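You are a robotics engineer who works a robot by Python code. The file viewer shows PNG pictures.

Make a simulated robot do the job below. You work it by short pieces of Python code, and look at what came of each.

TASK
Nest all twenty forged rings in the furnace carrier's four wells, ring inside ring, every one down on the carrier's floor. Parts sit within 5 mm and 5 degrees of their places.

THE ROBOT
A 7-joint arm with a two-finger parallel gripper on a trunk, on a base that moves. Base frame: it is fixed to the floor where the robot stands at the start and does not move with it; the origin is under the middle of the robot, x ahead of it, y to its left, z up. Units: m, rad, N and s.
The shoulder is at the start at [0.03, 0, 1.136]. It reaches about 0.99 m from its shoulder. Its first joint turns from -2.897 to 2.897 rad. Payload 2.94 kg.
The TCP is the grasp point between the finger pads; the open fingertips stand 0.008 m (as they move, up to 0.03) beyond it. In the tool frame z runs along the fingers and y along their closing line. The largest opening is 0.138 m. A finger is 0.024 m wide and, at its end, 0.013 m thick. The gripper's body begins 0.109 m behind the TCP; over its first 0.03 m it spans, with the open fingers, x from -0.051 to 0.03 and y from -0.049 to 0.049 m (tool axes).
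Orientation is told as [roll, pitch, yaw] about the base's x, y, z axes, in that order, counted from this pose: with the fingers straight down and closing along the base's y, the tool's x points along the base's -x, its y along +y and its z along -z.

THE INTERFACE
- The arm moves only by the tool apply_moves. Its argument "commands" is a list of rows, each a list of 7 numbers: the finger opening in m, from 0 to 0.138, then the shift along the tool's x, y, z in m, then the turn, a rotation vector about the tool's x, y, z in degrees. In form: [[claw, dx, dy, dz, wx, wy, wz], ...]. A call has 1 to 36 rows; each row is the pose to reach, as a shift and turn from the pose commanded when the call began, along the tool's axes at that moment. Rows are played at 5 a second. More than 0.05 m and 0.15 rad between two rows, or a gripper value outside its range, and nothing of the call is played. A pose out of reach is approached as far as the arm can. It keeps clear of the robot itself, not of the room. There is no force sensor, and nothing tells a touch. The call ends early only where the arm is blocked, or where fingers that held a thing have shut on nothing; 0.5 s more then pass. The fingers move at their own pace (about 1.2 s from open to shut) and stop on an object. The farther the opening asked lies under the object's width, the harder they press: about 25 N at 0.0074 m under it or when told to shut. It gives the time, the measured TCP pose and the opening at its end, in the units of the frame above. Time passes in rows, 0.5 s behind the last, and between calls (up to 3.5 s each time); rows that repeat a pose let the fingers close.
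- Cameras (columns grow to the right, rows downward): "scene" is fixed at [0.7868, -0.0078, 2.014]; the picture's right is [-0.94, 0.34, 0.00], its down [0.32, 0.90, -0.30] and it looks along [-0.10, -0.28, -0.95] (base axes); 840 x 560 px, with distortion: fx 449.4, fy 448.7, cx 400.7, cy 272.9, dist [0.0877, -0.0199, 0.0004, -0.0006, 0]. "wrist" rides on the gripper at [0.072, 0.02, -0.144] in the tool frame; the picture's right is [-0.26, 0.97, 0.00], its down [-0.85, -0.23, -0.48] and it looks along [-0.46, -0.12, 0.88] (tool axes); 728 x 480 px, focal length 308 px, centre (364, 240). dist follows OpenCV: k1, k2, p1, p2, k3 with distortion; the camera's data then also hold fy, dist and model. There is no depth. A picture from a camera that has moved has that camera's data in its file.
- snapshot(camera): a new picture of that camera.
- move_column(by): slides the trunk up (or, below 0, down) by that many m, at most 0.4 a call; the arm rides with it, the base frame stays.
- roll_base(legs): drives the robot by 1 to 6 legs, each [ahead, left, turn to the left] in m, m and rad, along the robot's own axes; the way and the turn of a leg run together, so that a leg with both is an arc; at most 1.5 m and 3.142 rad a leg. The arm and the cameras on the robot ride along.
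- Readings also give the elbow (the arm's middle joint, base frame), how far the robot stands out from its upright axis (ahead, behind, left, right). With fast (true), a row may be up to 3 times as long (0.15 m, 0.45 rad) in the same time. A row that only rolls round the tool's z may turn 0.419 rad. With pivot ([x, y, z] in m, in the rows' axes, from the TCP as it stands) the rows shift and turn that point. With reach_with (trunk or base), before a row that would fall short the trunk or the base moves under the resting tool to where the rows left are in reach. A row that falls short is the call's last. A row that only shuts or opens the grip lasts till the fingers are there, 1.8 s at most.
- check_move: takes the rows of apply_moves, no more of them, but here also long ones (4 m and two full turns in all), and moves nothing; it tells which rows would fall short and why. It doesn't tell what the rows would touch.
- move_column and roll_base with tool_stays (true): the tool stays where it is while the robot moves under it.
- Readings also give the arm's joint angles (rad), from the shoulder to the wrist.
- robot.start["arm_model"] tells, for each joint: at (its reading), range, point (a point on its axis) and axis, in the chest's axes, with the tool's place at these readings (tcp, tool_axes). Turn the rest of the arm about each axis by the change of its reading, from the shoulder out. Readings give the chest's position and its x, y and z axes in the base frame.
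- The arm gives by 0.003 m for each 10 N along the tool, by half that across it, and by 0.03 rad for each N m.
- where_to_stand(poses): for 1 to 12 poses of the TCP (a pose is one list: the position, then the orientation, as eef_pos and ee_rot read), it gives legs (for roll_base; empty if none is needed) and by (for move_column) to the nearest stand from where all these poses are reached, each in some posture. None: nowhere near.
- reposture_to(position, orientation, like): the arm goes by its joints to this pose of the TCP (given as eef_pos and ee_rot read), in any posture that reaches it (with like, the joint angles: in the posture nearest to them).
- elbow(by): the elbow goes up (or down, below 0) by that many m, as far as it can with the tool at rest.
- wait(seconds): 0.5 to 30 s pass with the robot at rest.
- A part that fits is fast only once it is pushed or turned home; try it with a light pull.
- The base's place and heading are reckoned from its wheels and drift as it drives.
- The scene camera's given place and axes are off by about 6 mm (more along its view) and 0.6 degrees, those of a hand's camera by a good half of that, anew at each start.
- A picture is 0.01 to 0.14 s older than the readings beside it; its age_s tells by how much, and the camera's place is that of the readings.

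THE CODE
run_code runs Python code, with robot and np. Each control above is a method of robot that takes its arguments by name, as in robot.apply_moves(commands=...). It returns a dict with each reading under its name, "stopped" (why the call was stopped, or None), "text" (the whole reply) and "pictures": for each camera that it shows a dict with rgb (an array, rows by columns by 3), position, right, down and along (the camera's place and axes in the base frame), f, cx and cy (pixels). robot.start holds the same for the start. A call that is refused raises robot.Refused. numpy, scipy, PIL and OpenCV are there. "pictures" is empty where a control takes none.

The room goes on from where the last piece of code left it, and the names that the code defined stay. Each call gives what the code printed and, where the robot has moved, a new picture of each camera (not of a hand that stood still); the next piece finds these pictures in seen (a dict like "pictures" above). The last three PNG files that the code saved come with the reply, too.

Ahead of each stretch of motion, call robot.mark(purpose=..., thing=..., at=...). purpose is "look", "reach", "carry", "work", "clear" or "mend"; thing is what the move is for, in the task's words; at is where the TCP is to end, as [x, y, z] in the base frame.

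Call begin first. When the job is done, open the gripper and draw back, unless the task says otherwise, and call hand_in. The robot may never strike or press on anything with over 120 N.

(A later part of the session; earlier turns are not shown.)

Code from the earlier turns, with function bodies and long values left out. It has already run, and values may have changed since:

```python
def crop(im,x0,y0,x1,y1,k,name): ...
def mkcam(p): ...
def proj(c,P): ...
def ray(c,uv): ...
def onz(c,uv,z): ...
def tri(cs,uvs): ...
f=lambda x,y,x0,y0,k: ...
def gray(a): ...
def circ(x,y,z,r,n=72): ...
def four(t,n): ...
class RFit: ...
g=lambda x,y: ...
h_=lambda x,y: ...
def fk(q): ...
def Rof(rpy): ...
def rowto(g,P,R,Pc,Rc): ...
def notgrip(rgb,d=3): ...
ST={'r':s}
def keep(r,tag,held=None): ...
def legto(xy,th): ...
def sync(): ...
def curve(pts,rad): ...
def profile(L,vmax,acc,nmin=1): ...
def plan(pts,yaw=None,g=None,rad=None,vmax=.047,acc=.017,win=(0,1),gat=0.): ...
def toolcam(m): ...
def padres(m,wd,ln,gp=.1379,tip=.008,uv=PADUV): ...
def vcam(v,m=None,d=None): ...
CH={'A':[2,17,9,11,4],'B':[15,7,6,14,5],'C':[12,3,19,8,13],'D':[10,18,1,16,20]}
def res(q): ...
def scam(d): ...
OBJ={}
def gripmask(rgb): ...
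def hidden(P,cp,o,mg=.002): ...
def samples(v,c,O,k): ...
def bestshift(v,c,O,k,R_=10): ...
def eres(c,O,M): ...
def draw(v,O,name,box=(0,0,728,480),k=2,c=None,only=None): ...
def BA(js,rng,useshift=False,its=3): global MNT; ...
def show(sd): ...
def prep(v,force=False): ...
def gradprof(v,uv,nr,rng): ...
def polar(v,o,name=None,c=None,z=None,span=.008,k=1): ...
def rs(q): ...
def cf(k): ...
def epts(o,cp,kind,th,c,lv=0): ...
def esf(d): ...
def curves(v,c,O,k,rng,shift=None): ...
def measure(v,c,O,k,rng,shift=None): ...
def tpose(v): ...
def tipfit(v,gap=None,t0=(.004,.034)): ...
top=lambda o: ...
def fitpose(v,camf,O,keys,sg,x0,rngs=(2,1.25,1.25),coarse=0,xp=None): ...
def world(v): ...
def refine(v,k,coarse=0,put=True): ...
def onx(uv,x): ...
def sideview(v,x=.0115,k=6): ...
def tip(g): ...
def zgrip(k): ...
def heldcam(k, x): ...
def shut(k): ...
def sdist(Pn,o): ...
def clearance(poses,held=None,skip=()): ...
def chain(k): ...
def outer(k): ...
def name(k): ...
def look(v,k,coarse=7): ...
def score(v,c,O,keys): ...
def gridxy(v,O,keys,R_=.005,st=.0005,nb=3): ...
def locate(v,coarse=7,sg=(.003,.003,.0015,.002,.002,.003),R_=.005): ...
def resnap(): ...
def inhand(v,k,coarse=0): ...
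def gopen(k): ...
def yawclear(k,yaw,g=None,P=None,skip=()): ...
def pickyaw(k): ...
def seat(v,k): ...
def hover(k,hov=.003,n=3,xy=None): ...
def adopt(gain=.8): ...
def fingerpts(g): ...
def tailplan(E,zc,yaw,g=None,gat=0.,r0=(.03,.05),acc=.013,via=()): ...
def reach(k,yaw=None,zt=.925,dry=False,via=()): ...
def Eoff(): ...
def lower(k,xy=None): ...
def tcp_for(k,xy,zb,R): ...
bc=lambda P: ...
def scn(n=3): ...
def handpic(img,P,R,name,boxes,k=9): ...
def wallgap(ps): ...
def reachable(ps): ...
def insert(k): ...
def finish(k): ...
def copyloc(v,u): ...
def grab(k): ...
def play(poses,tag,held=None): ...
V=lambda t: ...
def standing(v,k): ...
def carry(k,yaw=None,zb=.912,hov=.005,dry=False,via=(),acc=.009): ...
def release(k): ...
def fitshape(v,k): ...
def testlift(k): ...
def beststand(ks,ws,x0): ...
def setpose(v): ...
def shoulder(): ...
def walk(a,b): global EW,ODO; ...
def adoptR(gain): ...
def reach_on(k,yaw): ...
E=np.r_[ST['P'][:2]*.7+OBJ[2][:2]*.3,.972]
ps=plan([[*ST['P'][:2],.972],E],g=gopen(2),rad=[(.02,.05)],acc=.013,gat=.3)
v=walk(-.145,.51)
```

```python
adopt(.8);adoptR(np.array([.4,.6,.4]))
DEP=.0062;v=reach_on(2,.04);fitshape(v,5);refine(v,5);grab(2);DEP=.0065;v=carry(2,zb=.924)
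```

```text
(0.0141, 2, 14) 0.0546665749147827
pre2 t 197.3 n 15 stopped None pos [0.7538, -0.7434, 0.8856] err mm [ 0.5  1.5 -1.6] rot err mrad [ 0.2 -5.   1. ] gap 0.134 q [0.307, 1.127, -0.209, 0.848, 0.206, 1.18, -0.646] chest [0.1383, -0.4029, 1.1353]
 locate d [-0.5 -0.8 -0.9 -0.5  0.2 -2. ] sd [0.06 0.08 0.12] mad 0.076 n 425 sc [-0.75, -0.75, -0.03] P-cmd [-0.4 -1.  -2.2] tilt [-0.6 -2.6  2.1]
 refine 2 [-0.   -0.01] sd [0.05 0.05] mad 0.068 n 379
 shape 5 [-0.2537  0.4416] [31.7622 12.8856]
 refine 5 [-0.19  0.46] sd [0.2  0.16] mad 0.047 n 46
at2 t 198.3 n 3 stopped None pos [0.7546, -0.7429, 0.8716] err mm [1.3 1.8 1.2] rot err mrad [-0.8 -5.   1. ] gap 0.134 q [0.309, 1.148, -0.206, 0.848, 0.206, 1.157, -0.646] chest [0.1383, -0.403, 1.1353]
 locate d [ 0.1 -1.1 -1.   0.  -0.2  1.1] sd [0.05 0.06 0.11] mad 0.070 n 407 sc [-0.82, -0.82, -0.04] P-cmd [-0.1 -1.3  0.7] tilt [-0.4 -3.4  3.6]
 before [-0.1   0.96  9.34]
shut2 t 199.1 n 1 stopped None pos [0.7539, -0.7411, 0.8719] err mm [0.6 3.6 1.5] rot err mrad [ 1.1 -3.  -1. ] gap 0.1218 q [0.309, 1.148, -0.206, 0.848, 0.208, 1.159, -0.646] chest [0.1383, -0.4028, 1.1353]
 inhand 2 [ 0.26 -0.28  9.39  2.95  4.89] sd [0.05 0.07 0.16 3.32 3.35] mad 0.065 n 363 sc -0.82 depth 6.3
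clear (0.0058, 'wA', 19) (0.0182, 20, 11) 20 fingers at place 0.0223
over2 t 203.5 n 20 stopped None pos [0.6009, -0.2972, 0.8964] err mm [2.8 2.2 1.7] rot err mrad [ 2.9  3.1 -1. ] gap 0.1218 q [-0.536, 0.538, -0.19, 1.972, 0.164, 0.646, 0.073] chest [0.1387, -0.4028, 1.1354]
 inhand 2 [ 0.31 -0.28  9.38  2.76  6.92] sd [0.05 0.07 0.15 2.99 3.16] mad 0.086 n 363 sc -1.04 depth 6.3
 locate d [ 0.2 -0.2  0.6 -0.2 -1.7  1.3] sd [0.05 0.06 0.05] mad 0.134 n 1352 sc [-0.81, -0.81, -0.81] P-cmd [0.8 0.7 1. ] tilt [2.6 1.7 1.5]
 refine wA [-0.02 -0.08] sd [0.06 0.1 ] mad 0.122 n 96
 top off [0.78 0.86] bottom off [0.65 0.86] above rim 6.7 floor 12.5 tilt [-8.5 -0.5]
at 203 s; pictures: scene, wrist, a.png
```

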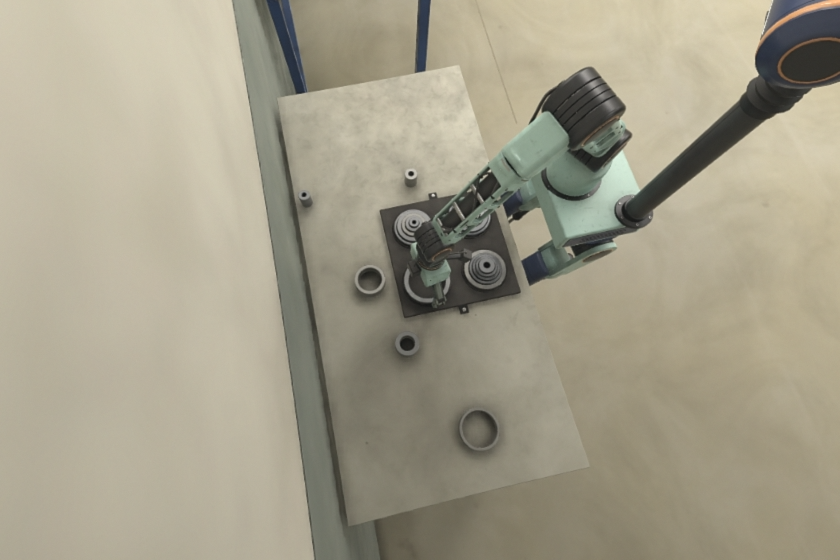

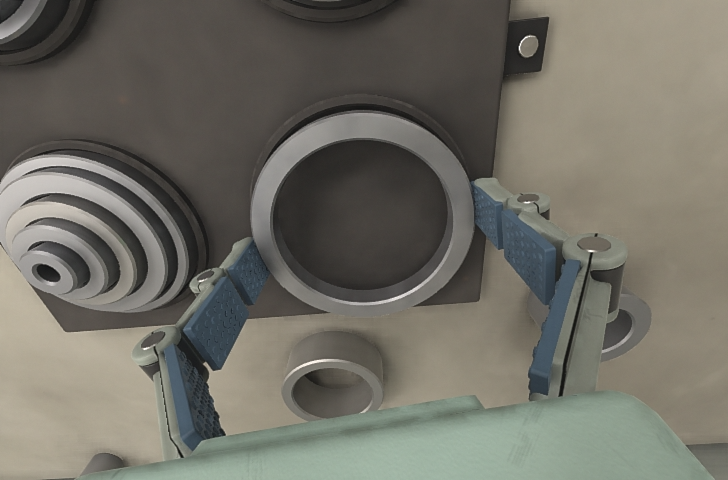

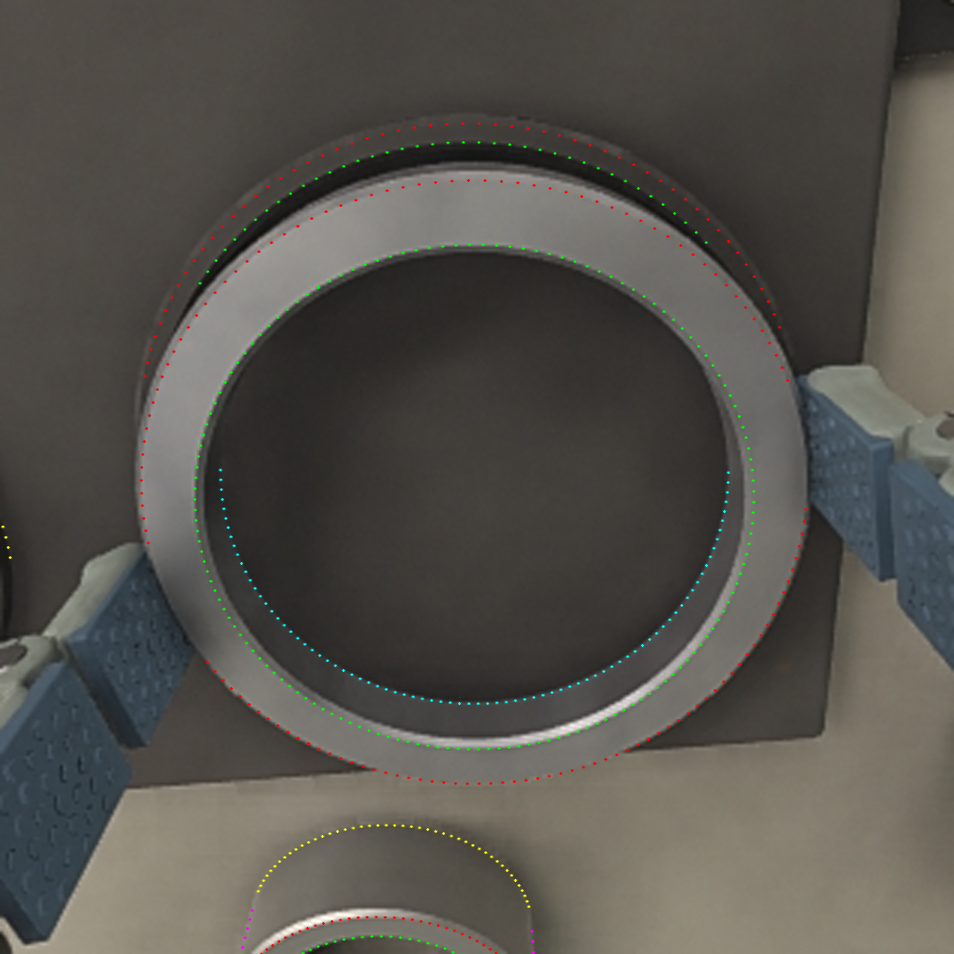

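```python
adopt(.6);v=insert(2);v=release(2)
reach(17);grab(17);v=carry(17,zb=.905)
```

```text
hov2 t 204.5 n 4 stopped None pos [0.5998, -0.2971, 0.8836] err mm [1.6 2.5 0.4] rot err mrad [ 2.9  3.1 -1. ] gap 0.1218 q [-0.529, 0.56, -0.183, 1.979, 0.171, 0.618, 0.068] chest [0.1385, -0.4028, 1.1355]
 inhand 2 [ 0.37 -0.3   9.45  2.53 -6.31] sd [0.05 0.07 0.15 3.04 3.16] mad 0.107 n 363 sc -1.07 depth 6.2
 locate d [ 1.1 -1.5 -0.7  0.  -2.1  2.4] sd [0.04 0.06 0.04] mad 0.149 n 1282 sc [-0.82, -0.82, -0.23] P-cmd [-0.3  0.4  0.6] tilt [2.1 2.  1.7]
 refine wA [-0.03 -0.11] sd [0.06 0.09] mad 0.134 n 103
 top off [-0.29  0.46] bottom off [-0.22  0.46] above rim -5.3 floor 0.5 tilt [ 4.4 -0.2]
open2 t 205.1 n 1 stopped None pos [0.6005, -0.2974, 0.8833] err mm [2.3 2.2 0.1] rot err mrad [ 2.9  3.1 -1. ] gap 0.1315 q [-0.529, 0.564, -0.183, 1.977, 0.171, 0.616, 0.068] chest [0.1383, -0.4029, 1.1355]
 locate d [-0.4  0.7 -0.1  1.1 -0.7 -0.2] sd [0.03 0.04 0.04] mad 0.162 n 1601 sc [-0.82, -0.82, -0.04] P-cmd [-0.3  0.5 -0.5] tilt [2.1 2.5 0.8]
 refine wA [ 0.06 -0.08] sd [0.06 0.08] mad 0.101 n 106
 SEAT 2 dz 0.28 (sd 0.14) tilt mrad [-0.   1.3] off outer [-0.55  0.49] off well [-0.49  0.41] mad 0.114 n 382
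ring 17 dist 0.667 az 0.84 yaw 0.04 clear 0.1599
clear (0.0043, 2, 0) (0.0119, 17, 15) 16
pre17 t 208.8 n 16 stopped None pos [0.6145, 0.0922, 0.9036] err mm [2.2 4.7 1.1] rot err mrad [ 3.   1.1 -1. ] gap 0.1085 q [-1.016, 1.079, -0.113, 0.885, 0.108, 1.183, 0.754] chest [0.1383, -0.4029, 1.1355]
 locate d [ 0.1 -0.6 -0.8 -0.7 -0.4  0.3] sd [0.08 0.06 0.15] mad 0.067 n 586 sc [-1.0, -1.0, -0.08] P-cmd [-1.3  2.   0.1] tilt [1.3 0.8 1.3]
 refine 17 [-0.  0.] sd [0.05 0.05] mad 0.062 n 383
at17 t 209.7 n 3 stopped None pos [0.6163, 0.0887, 0.8856] err mm [ 4.   0.9 -0.7] rot err mrad [ 2.9  3.1 -1. ] gap 0.1085 q [-1.012, 1.101, -0.11, 0.89, 0.11, 1.155, 0.75] chest [0.1383, -0.4029, 1.1355]
 locate d [ 1.4  1.1 -0.8 -0.6 -0.9 -0.6] sd [0.06 0.05 0.13] mad 0.080 n 612 sc [-0.99, -0.99, -0.06] P-cmd [ 0.2  1.4 -0.9] tilt [0.8 1.1 1.3]
 before [ 0.26 -1.69 15.67]
shut17 t 210.7 n 1 stopped None pos [0.616, 0.0901, 0.8859] err mm [ 3.7  2.3 -0.4] rot err mrad [ 1.  1. -1.] gap 0.0968 q [-1.012, 1.1, -0.112, 0.89, 0.108, 1.155, 0.75] chest [0.1383, -0.403, 1.1355]
 inhand 17 [ 0.21 -0.27 15.95  1.88  0.65] sd [0.06 0.06 0.18 3.31 3.56] mad 0.047 n 374 sc -1.03 depth 7.3
clear (0.0057, 2, 16) (0.0303, 11, 8) 17 fingers at place 0.0358
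over17 t 214.5 n 17 stopped None pos [0.5994, -0.2981, 0.9192] err mm [1.9 1.  0.7] rot err mrad [ 2.9  3.1 -1. ] gap 0.0968 q [-0.52, 0.482, -0.171, 1.97, 0.126, 0.7, 0.105] chest [0.1377, -0.4041, 1.1338]
 inhand 17 [ 0.24 -0.27 15.93  1.11  1.48] sd [0.06 0.07 0.18 3.39 3.45] mad 0.079 n 372 sc -1.04 depth 7.4
 locate d [-0.1 -0.1 -0.1  1.1  0.9 -0.6] sd [0.05 0.06 0.05] mad 0.138 n 1714 sc [-0.75, -0.75, -0.2] P-cmd [-0.4 -0.2  0.9] tilt [1.8 1.7 1.9]
 refine 2 [-0.09 -0.01] sd [0.07 0.1 ] mad 0.119 n 163
 top off [-0.34 -0.13] bottom off [-0.41 -0.12] above rim 6.6 floor 21.6 tilt [-3.1  0.7]
at 215 s; pictures: scene, wrist, b.png, a.png
```

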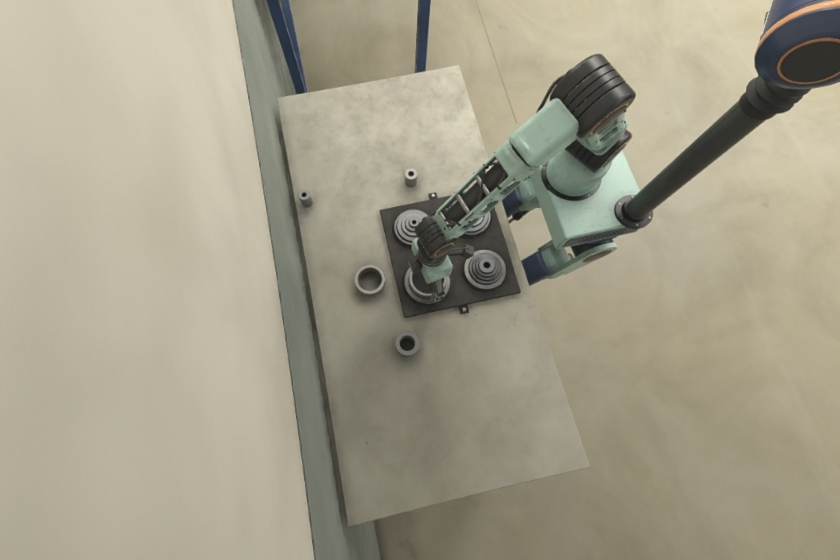

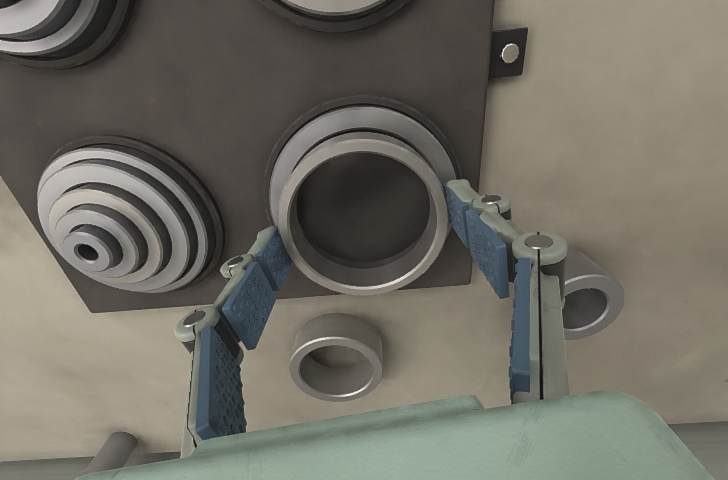

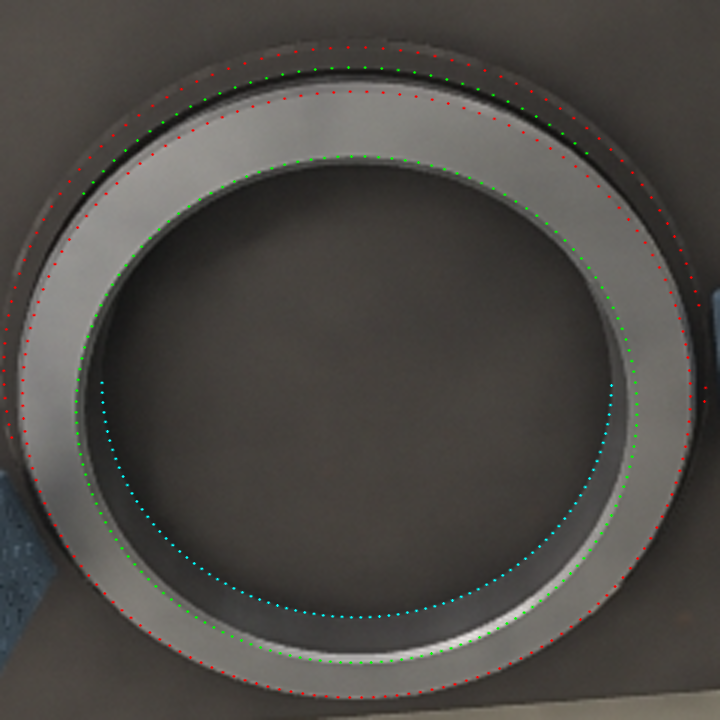

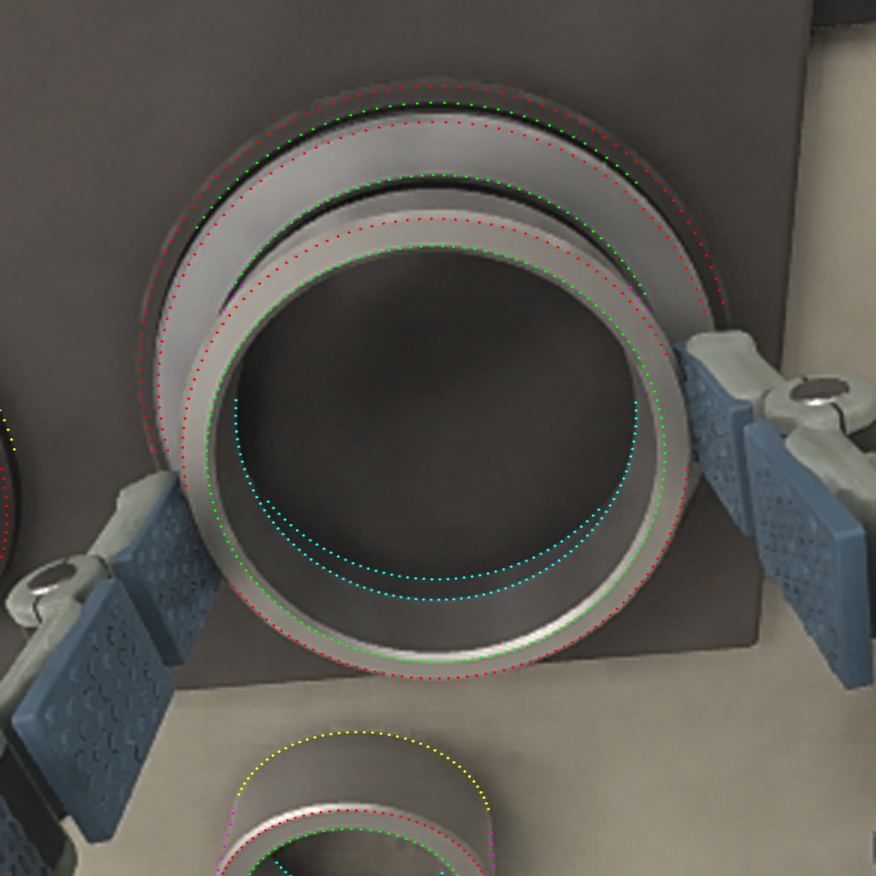

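```python
v=insert(17);v=release(17)
reach(9,zt=.91);grab(9);v=carry(9,zb=.905)
```

```text
hov17 t 215.6 n 4 stopped None pos [0.5993, -0.297, 0.9065] err mm [ 1.8  2.1 -1.2] rot err mrad [ 2.9  3.1 -1. ] gap 0.0968 q [-0.515, 0.508, -0.166, 1.972, 0.131, 0.672, 0.101] chest [0.1378, -0.404, 1.1338]
 inhand 17 [ 0.24 -0.27 15.99  1.99  0.66] sd [0.07 0.07 0.18 3.37 3.47] mad 0.095 n 371 sc -1.06 depth 7.3
 locate d [ 0.  -0.1 -1.   1.1 -2.   0.9] sd [0.04 0.05 0.04] mad 0.143 n 1641 sc [-0.79, -0.79, -0.21] P-cmd [-0.1  0.2 -0.6] tilt [1.9 1.7 1.8]
 refine 2 [-0.02 -0.04] sd [0.07 0.09] mad 0.209 n 123
 top off [-0.01  0.23] bottom off [-0.06  0.23] above rim -5.7 floor 9.3 tilt [-2.2 -0.1]
down17 t 216.4 n 3 stopped None pos [0.6018, -0.2969, 0.9007] err mm [3.8 2.6 1.2] rot err mrad [ 2.9  3.1 -1. ] gap 0.0968 q [-0.511, 0.524, -0.162, 1.972, 0.134, 0.658, 0.098] chest [0.1377, -0.4041, 1.1338]
 inhand 17 [ 0.26 -0.27 16.    1.32  1.09] sd [0.07 0.07 0.19 3.32 3.46] mad 0.061 n 372 sc -1.09 depth 7.3
 locate d [ 0.2 -0.8 -0.4  0.9 -0.8  0.6] sd [0.04 0.05 0.04] mad 0.148 n 1647 sc [-0.78, -0.78] P-cmd [0.5 0.4 1. ] tilt [2.3 2.5 2.3]
 refine 2 [ 0.19 -0.08] sd [0.06 0.08] mad 0.215 n 173
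 top off [0.7  0.19] bottom off [0.62 0.21] above rim -12.3 floor 2.7 tilt [-3.5  0.9]
open17 t 217.2 n 2 stopped None pos [0.602, -0.2968, 0.9005] err mm [4.  2.7 1. ] rot err mrad [ 1.  1. -1.] gap 0.1056 q [-0.513, 0.524, -0.162, 1.972, 0.134, 0.654, 0.099] chest [0.1375, -0.4041, 1.1338]
 locate d [-0.9  0.1 -0.   0.1 -0.6  1.5] sd [0.03 0.04 0.04] mad 0.156 n 2010 sc [-0.81, -0.81, -0.03] P-cmd [0.7 0.6 0.8] tilt [ 0.7 -1.1  2.5]
 refine 2 [ 0.2  -0.02] sd [0.06 0.08] mad 0.223 n 181
 SEAT 17 dz 0.18 (sd 0.19) tilt mrad [-1.4  1.7] off outer [0.62 0.1 ] off well [0.32 0.49] mad 0.080 n 388
ring 9 dist 0.575 az 0.10 yaw 0.04 clear 0.0605
clear (0.0039, 2, 0) (0.0111, 9, 9) 10
pre9 t 219.5 n 10 stopped None pos [0.7415, -0.3532, 0.9124] err mm [ 2.2  2.9 -1.2] rot err mrad [ 1.1 -2.  -3. ] gap 0.094 q [-0.34, 0.784, -0.183, 1.442, 0.162, 0.93, -0.054] chest [0.1375, -0.4041, 1.1342]
 locate d [ 0.9 -1.5 -1.1 -0.1  0.8 -0.3] sd [0.05 0.06 0.05] mad 0.165 n 923 sc [-0.66, -0.43, -0.02] P-cmd [ 0.2  0.1 -1.6] tilt [1.1 0.4 1.3]
 refine 9 [-0.13 -0.02] sd [0.05 0.05] mad 0.077 n 348
at9 t 220.4 n 3 stopped None pos [0.7418, -0.3538, 0.898] err mm [2.6 2.  0.6] rot err mrad [ 0.1 -2.  -3. ] gap 0.094 q [-0.339, 0.805, -0.178, 1.45, 0.166, 0.899, -0.056] chest [0.1376, -0.4041, 1.1342]
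 locate d [-0.4 -0.4 -0.2 -1.   1.   0.6] sd [0.04 0.05 0.05] mad 0.139 n 850 sc [-0.67, -0.66, -0.05] P-cmd [-0.3  0.8 -0.3] tilt [ 1.2 -0.9  1.6]
 before [-0.26 -1.13 19.36]
shut9 t 221.2 n 1 stopped None pos [0.7419, -0.3541, 0.8983] err mm [2.7 1.7 0.9] rot err mrad [ 0.1 -2.  -3. ] gap 0.082 q [-0.339, 0.805, -0.178, 1.45, 0.166, 0.899, -0.056] chest [0.1375, -0.4042, 1.1342]
 inhand 9 [ 0.1  -0.32 19.09  2.4   1.63] sd [0.08 0.07 0.23 3.72 4.03] mad 0.054 n 346 sc -0.92 depth 7.2
clear (0.0057, 17, 11) (0.0618, 'wC', 11) 12 fingers at place 0.0455
over9 t 223.9 n 12 stopped None pos [0.601, -0.2964, 0.9381] err mm [2.8 2.5 0.5] rot err mrad [ 0. -1. -3.] gap 0.082 q [-0.524, 0.449, -0.173, 1.958, 0.112, 0.742, 0.117] chest [0.138, -0.404, 1.1342]
 inhand 9 [ 0.18 -0.28 18.9   2.38  5.52] sd [0.08 0.07 0.2  3.95 3.42] mad 0.099 n 347 sc -0.96 depth 7.4
 locate d [-0.5 -0.6 -0.5  0.9  0.1  1.1] sd [0.07 0.07 0.06] mad 0.167 n 1633 sc [-0.69, -0.69, -0.03] P-cmd [-0.  -0.  -0.1] tilt [2.7 1.  2.1]
 refine 17 [ 0.05 -0.05] sd [0.07 0.1 ] mad 0.097 n 151
 top off [-0.13  0.15] bottom off [-0.32  0.16] above rim 5.8 floor 28.8 tilt [-6.4  0.1]
at 224 s; pictures: scene, wrist, b.png, a.png
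```

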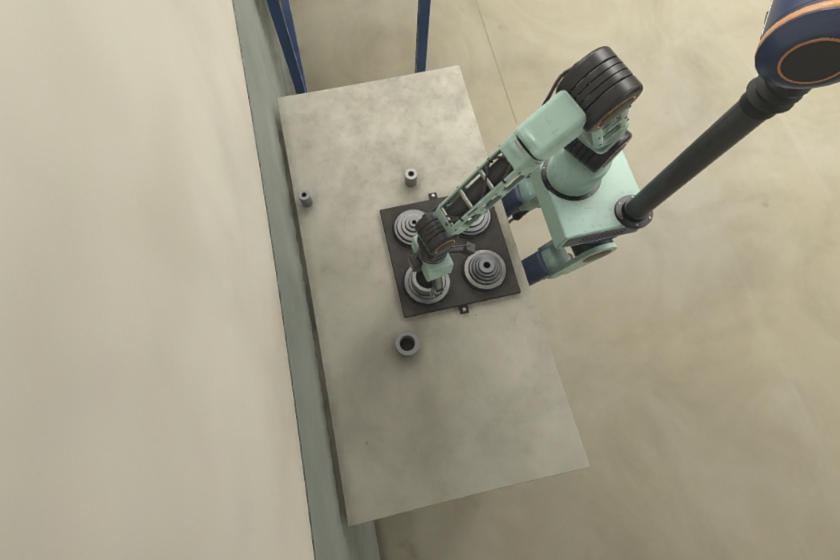

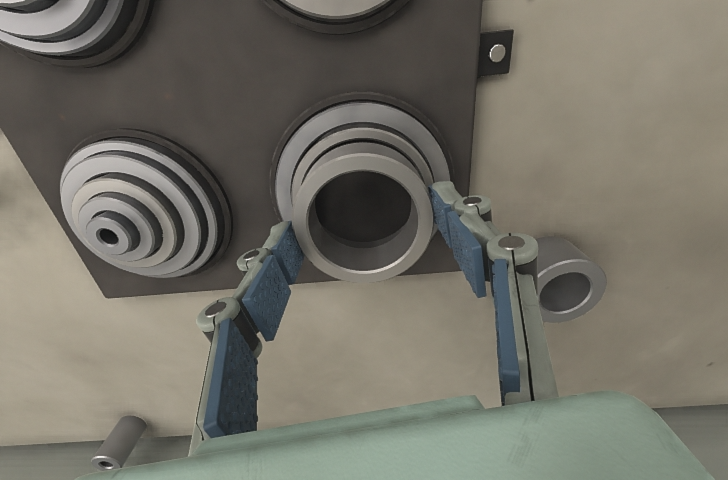

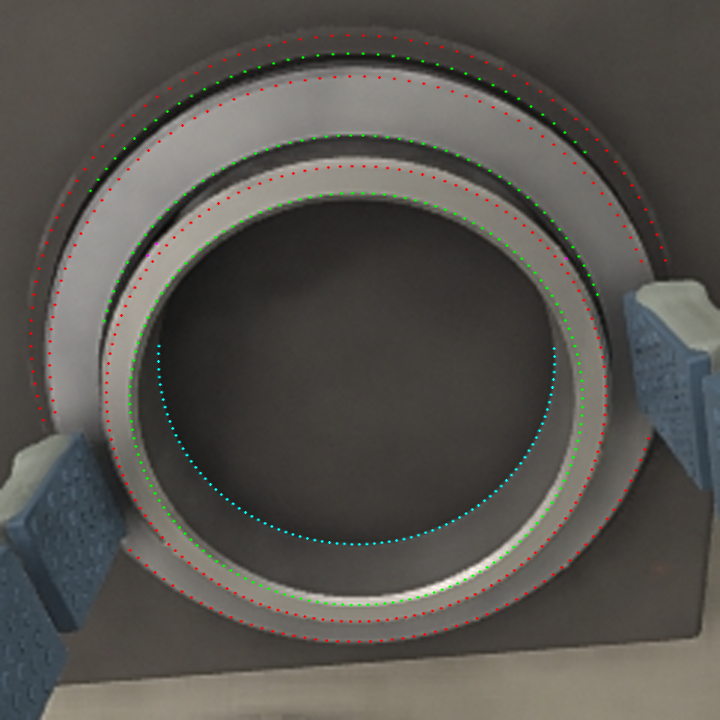

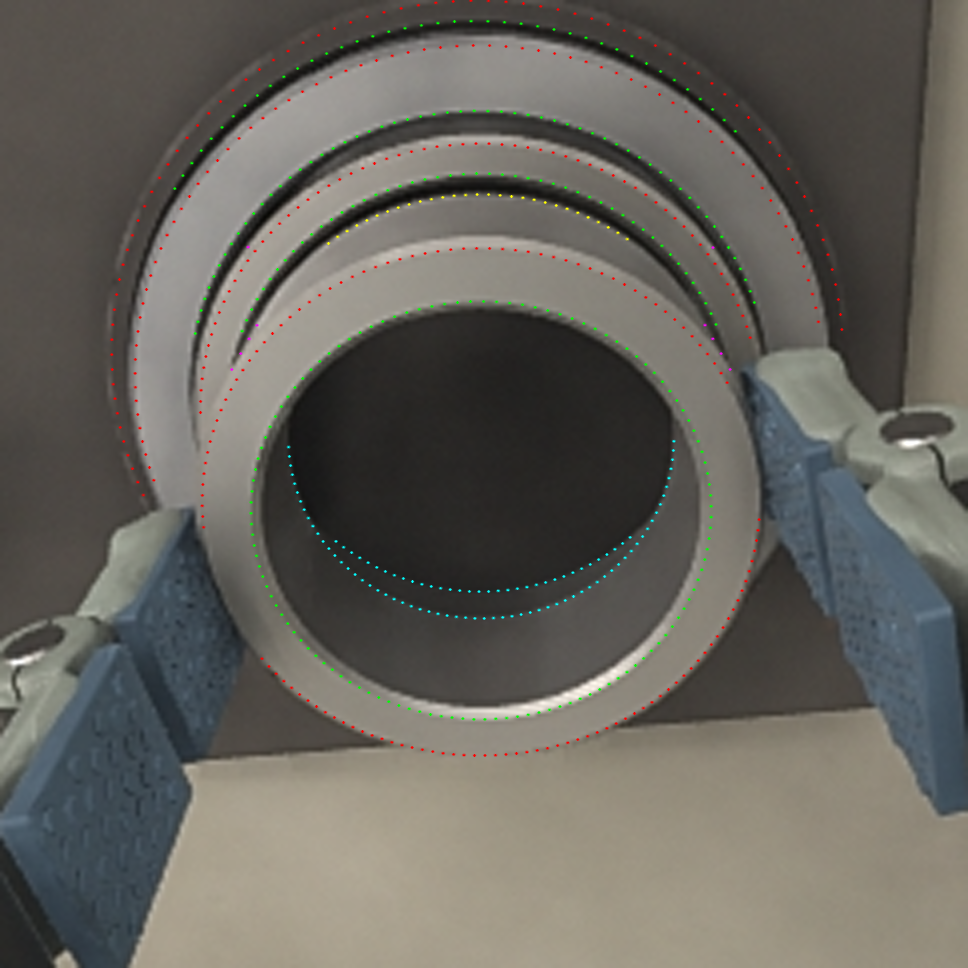

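```python
v=insert(9);v=release(9)
DEP=.0069;reach(11,zt=.915);grab(11);v=carry(11,zb=.908)
```

```text
hov9 t 224.9 n 4 stopped None pos [0.6007, -0.297, 0.9278] err mm [2.3 2.1 1.1] rot err mrad [ 0.1 -2.  -3. ] gap 0.082 q [-0.518, 0.468, -0.169, 1.963, 0.117, 0.717, 0.112] chest [0.1379, -0.404, 1.1342]
 inhand 9 [ 0.19 -0.29 18.82  1.9   5.77] sd [0.08 0.07 0.21 3.73 3.5 ] mad 0.107 n 347 sc -0.96 depth 7.5
 locate d [-0.2 -0.2  0.2  0.8 -0.2  0.2] sd [0.06 0.06 0.05] mad 0.159 n 1593 sc [-0.7, -0.7, -0.7] P-cmd [ 0.3 -0.3  1. ] tilt [ 2.4 -0.3  2.5]
 refine 17 [-0.03 -0.06] sd [0.08 0.11] mad 0.080 n 120
 top off [ 0.54 -0.26] bottom off [ 0.38 -0.26] above rim -3.9 floor 19.1 tilt [-5.4  0.3]
down9 t 226.1 n 4 stopped None pos [0.5997, -0.2974, 0.9112] err mm [1.6 2.1 0.7] rot err mrad [ 0.1 -2.  -1. ] gap 0.082 q [-0.541, 0.503, -0.195, 1.974, 0.15, 0.677, 0.084] chest [0.137, -0.4036, 1.1346]
 inhand 9 [ 0.06 -0.34 19.33  3.61 -0.72] sd [0.09 0.07 0.24 3.86 3.91] mad 0.093 n 346 sc -0.89 depth 7.0
 locate d [ 0.1 -0.6  0.6 -0.   0.1  1.9] sd [0.04 0.05 0.04] mad 0.170 n 1623 sc [-0.77, -0.77, -0.1] P-cmd [-0.7  0.3  0.7] tilt [ 1.8 -0.4  2.9]
 refine 17 [-0.03 -0.22] sd [0.07 0.1 ] mad 0.164 n 111
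 top off [-0.69 -0.02] bottom off [-0.65 -0.08] above rim -20.9 floor 2.1 tilt [ 1.3 -1.8]
open9 t 226.9 n 2 stopped None pos [0.6003, -0.2976, 0.9113] err mm [2.2 1.9 0.8] rot err mrad [ 1.1 -2.  -1. ] gap 0.0908 q [-0.539, 0.503, -0.195, 1.972, 0.152, 0.679, 0.082] chest [0.1368, -0.4036, 1.1346]
 locate d [ 0.1 -0.6  0.5 -0.8 -1.   2.1] sd [0.04 0.04 0.04] mad 0.190 n 1953 sc [-0.68, -0.68, -0.04] P-cmd [-0.1  0.1  0.7] tilt [ 2.1 -2.1  3.6]
 refine 17 [-0.02 -0.1 ] sd [0.06 0.08] mad 0.190 n 163
 SEAT 9 dz 0.12 (sd 0.25) tilt mrad [-2.   1.2] off outer [-0.41 -0.28] off well [-0.11  0.11] mad 0.091 n 335
ring 11 dist 0.594 az 0.43 yaw 0.04 clear 0.0659
clear (0.0034, 17, 0) (0.0099, 11, 9) 10
pre11 t 229.2 n 10 stopped None pos [0.7076, -0.1597, 0.923] err mm [ 2.1  1.5 -0.8] rot err mrad [ 1. -1. -1.] gap 0.074 q [-0.658, 0.81, -0.161, 1.354, 0.141, 0.988, 0.302] chest [0.1369, -0.4036, 1.1346]
 locate d [-0.3 -0.7  0.9  2.9 -0.3 -0.2] sd [0.11 0.07 0.15] mad 0.184 n 824 sc [-0.79, -0.79, -0.79] P-cmd [-1.7  0.3  0.2] tilt [ 5.1 -0.2  2.3]
 refine 11 [-0.07 -0.1 ] sd [0.07 0.07] mad 0.112 n 237
at11 t 230.1 n 3 stopped None pos [0.7092, -0.1579, 0.9082] err mm [3.8 3.1 0.6] rot err mrad [ 1.1 -2.  -1. ] gap 0.074 q [-0.656, 0.836, -0.157, 1.349, 0.143, 0.965, 0.302] chest [0.1369, -0.4036, 1.1346]
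 locate d [-0.9  0.2 -0.   1.8 -0.5  1.2] sd [0.09 0.06 0.15] mad 0.179 n 779 sc [-0.77, -0.77, -0.77] P-cmd [1.  1.4 1.7] tilt [ 4.5 -1.3  2. ]
at11 t 230.6 n 1 stopped None pos [0.7092, -0.159, 0.9073] err mm [ 3.8  2.  -0.3] rot err mrad [ 1.1 -2.  -1. ] gap 0.074 q [-0.654, 0.836, -0.157, 1.353, 0.143, 0.96, 0.3] chest [0.1368, -0.4036, 1.1346]
 locate d [-0.  -0.2 -0.2  1.3 -0.4  0.4] sd [0.09 0.06 0.14] mad 0.177 n 779 sc [-0.79, -0.79, -0.04] P-cmd [0.6 0.4 0.5] tilt [ 4.8 -1.   2. ]
 before [ 0.62 -0.83 22.35]
shut11 t 231.4 n 1 stopped None pos [0.7093, -0.159, 0.9074] err mm [ 3.9  2.  -0.2] rot err mrad [ 1.1 -2.  -1. ] gap 0.0618 q [-0.654, 0.836, -0.157, 1.353, 0.143, 0.962, 0.3] chest [0.1368, -0.4036, 1.1346]
 inhand 11 [ 0.77 -0.4  21.64  3.23  4.24] sd [0.12 0.08 0.3  4.82 4.1 ] mad 0.044 n 233 sc -1.01 depth 7.3
clear (0.0057, 9, 11) (0.0739, 'wC', 11) 12 fingers at place 0.0572
over11 t 234.1 n 12 stopped None pos [0.5995, -0.2969, 0.9546] err mm [ 1.   2.2 -1.5] rot err mrad [ 1.2 -4.  -3. ] gap 0.0618 q [-0.532, 0.417, -0.185, 1.95, 0.11, 0.78, 0.119] chest [0.1371, -0.4035, 1.1346]
 inhand 11 [ 0.9  -0.35 21.31  3.31  7.46] sd [0.11 0.08 0.29 4.86 3.69] mad 0.080 n 236 sc -0.99 depth 7.6
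 locate d [-0.2 -1.   0.7  0.1  1.  -0. ] sd [0.09 0.1  0.17] mad 0.162 n 1641 sc [-0.58, -0.58, -0.58] P-cmd [-0.3  0.2 -1.5] tilt [ 3.4 -0.8  2. ]
 refine 9 [ 0.03 -0.09] sd [0.1  0.11] mad 0.065 n 118
 top off [-0.29  0.5 ] bottom off [-0.54  0.49] above rim 4.5 floor 35.5 tilt [-6.5 -0.2]
at 234 s; pictures: scene, wrist, b.png, a.png
```

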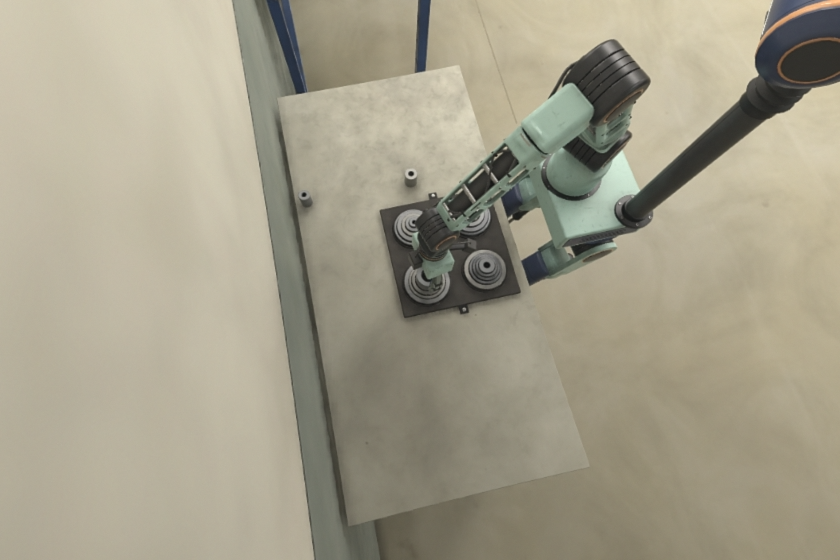

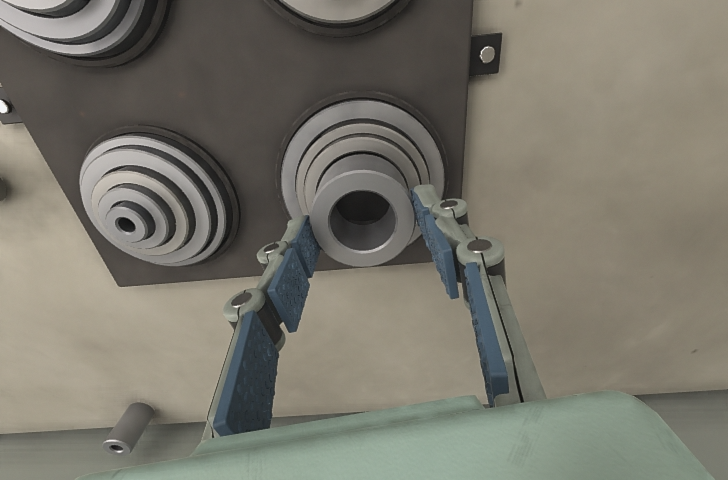

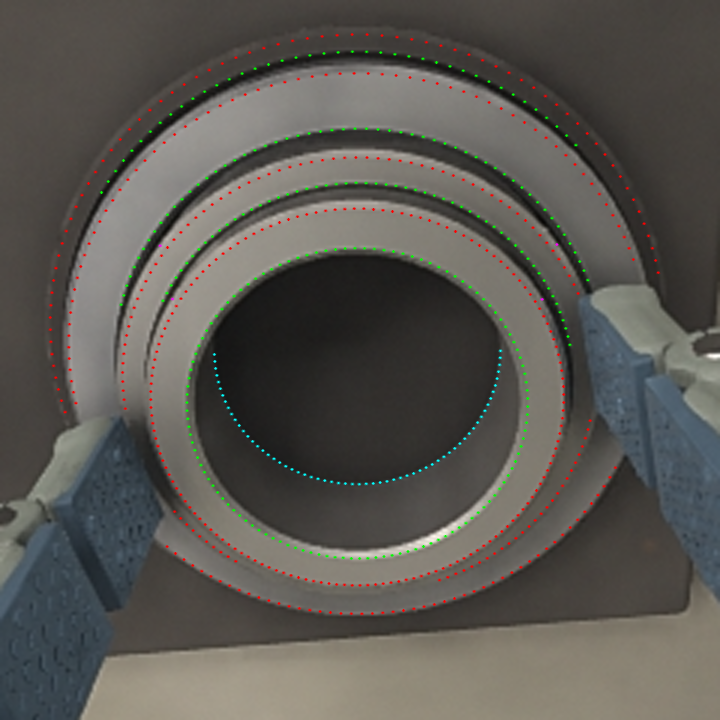

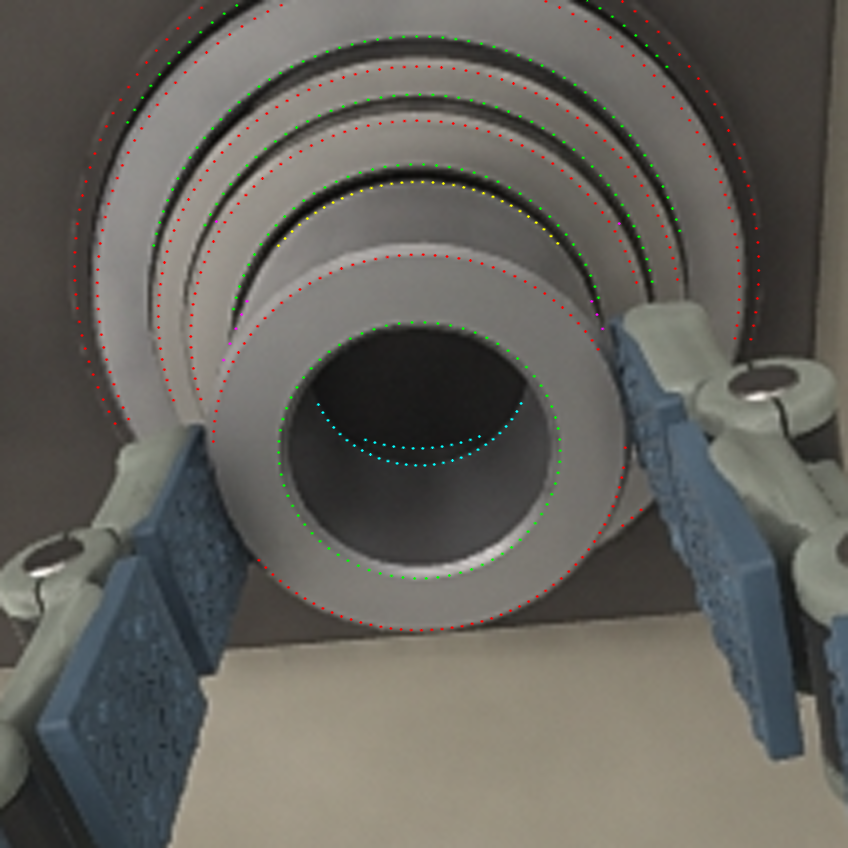

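```python
v=insert(11);v=release(11)
adoptR(.6);v=reach(4,zt=.93);fitshape(v,4);grab(4);v=carry(4,zb=.925)
```

```text
hov11 t 235.1 n 4 stopped None pos [0.6005, -0.2948, 0.9446] err mm [ 1.8  4.6 -0.5] rot err mrad [ 1.1 -2.  -1. ] gap 0.0618 q [-0.529, 0.438, -0.182, 1.953, 0.113, 0.759, 0.113] chest [0.1373, -0.4035, 1.1346]
 inhand 11 [ 0.85 -0.37 21.43  4.74  5.86] sd [0.12 0.08 0.3  5.06 3.83] mad 0.070 n 233 sc -0.96 depth 7.5
 locate d [-0.1  0.3  0.5 -0.   1.   0. ] sd [0.08 0.08 0.16] mad 0.178 n 1612 sc [-0.6, -0.6, -0.6] P-cmd [0.4 0.7 0.2] tilt [ 3.7 -0.9  2.3]
 refine 9 [ 0.04 -0.14] sd [0.09 0.1 ] mad 0.101 n 108
 top off [0.57 0.8 ] bottom off [0.38 0.75] above rim -4.9 floor 26.1 tilt [-4.8 -1.3]
down11 t 236.2 n 4 stopped None pos [0.5998, -0.2975, 0.9228] err mm [1.1 2.  1.7] rot err mrad [ 0.1 -2.  -1. ] gap 0.0618 q [-0.52, 0.48, -0.173, 1.969, 0.124, 0.702, 0.106] chest [0.1371, -0.4035, 1.1346]
 inhand 11 [ 0.66 -0.45 22.15  3.97  0.14] sd [0.14 0.09 0.38 5.78 4.65] mad 0.130 n 233 sc -0.72 depth 6.8
 locate d [ 0.   0.3 -0.5  0.5 -0.4  2.2] sd [0.05 0.06 0.12] mad 0.171 n 1653 sc [-0.66, -0.65, -0.1] P-cmd [-0.7  0.3  0.4] tilt [ 1.6 -0.5  2.9]
 refine 9 [ 0.08 -0.02] sd [0.07 0.1 ] mad 0.131 n 147
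 top off [-0.32  0.06] bottom off [-0.3  -0.03] above rim -29.4 floor 1.6 tilt [ 0.6 -2.3]
open11 t 236.8 n 1 stopped None pos [0.5993, -0.2971, 0.9231] err mm [0.6 2.4 2. ] rot err mrad [ 0.1 -2.  -1. ] gap 0.0712 q [-0.522, 0.478, -0.173, 1.969, 0.124, 0.702, 0.108] chest [0.1368, -0.4036, 1.1346]
 locate d [ 1.3 -0.   0.7 -0.5  0.2  2.3] sd [0.05 0.05 0.1 ] mad 0.181 n 1894 sc [-0.64, -0.63, -0.03] P-cmd [-1.3  0.7  0.9] tilt [ 1.4 -1.   2.6]
 refine 9 [ 0.16 -0.02] sd [0.06 0.09] mad 0.141 n 163
 SEAT 11 dz -0.16 (sd 0.40) tilt mrad [-0.5  2.7] off outer [-0.46 -0.11] off well [-0.42 -0.01] mad 0.095 n 216
ring 4 dist 0.413 az -0.49 yaw 0.04 clear 0.0592
clear (0.0027, 9, 0) (0.009, 4, 12) 13
pre4 t 239.8 n 13 stopped None pos [0.5302, -0.6031, 0.9326] err mm [ 0.6  2.9 -0.3] rot err mrad [ 1.1 -2.  -4.6] gap 0.0483 q [0.089, 0.403, -0.321, 2.08, 0.201, 0.686, -0.709] chest [0.1368, -0.4036, 1.1341]
 locate d [-0.3 -1.4  0.1 -0.5  1.3  0.8] sd [0.12 0.07 0.15] mad 0.187 n 1248 sc [-0.68, -0.68, -0.02] P-cmd [ 0.3  0.  -0.6] tilt [-0.6 -0.1  0.2]
 refine 4 [-0.05 -0.06] sd [0.09 0.09] mad 0.143 n 121
 shape 4 [-0.0102 -0.0217] [37.0338 15.434 ]
at4 t 240.7 n 3 stopped None pos [0.5307, -0.6039, 0.9168] err mm [1.2 1.9 0.1] rot err mrad [ 1.1 -2.  -2.6] gap 0.0483 q [0.103, 0.435, -0.309, 2.086, 0.216, 0.649, -0.724] chest [0.1368, -0.4036, 1.1341]
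 locate d [-0.6 -1.1  1.2 -1.2  0.1  0.2] sd [0.1  0.06 0.15] mad 0.187 n 1192 sc [-0.7, -0.7, -0.7] P-cmd [ 0.1 -1.1  0.5] tilt [0.3 2.3 0.4]
 before [-0.01  0.75 23.47]
shut4 t 241.5 n 1 stopped None pos [0.5304, -0.6036, 0.9166] err mm [ 0.9  2.2 -0.1] rot err mrad [ 1.1 -2.  -2.6] gap 0.0366 q [0.103, 0.435, -0.307, 2.086, 0.216, 0.649, -0.724] chest [0.1369, -0.4035, 1.1341]
 inhand 4 [ 0.65 -0.32 22.76  5.7   3.68] sd [0.26 0.12 0.59 8.17 6.63] mad 0.055 n 115 sc -0.95 depth 7.3
clear (0.0057, 11, 15) (0.0192, 20, 8) 16 fingers at place 0.0713
over4 t 245.0 n 16 stopped None pos [0.5998, -0.2941, 0.9728] err mm [ 1.7  5.1 -0.5] rot err mrad [ 1.  -1.  -2.6] gap 0.0366 q [-0.518, 0.384, -0.162, 1.936, 0.084, 0.827, 0.143] chest [0.137, -0.4036, 1.1347]
 inhand 4 [ 0.73 -0.3  22.55  8.    7.63] sd [0.26 0.12 0.63 6.66 5.21] mad 0.053 n 108 sc -1.04 depth 7.5
 locate d [-0.   0.5  0.5  1.3  0.5  0.2] sd [0.11 0.11 0.18] mad 0.145 n 1756 sc [-0.56, -0.55, -0.32] P-cmd [-0.8  1.9 -0.2] tilt [3.2 1.1 0.3]
 refine 11 [-0.03 -0.09] sd [0.13 0.16] mad 0.135 n 69
 top off [-0.76  2.29] bottom off [-1.15  2.05] above rim 5.8 floor 44.8 tilt [-8.4 -5.2]
at 245 s; pictures: scene, wrist, b.png, a.png
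```

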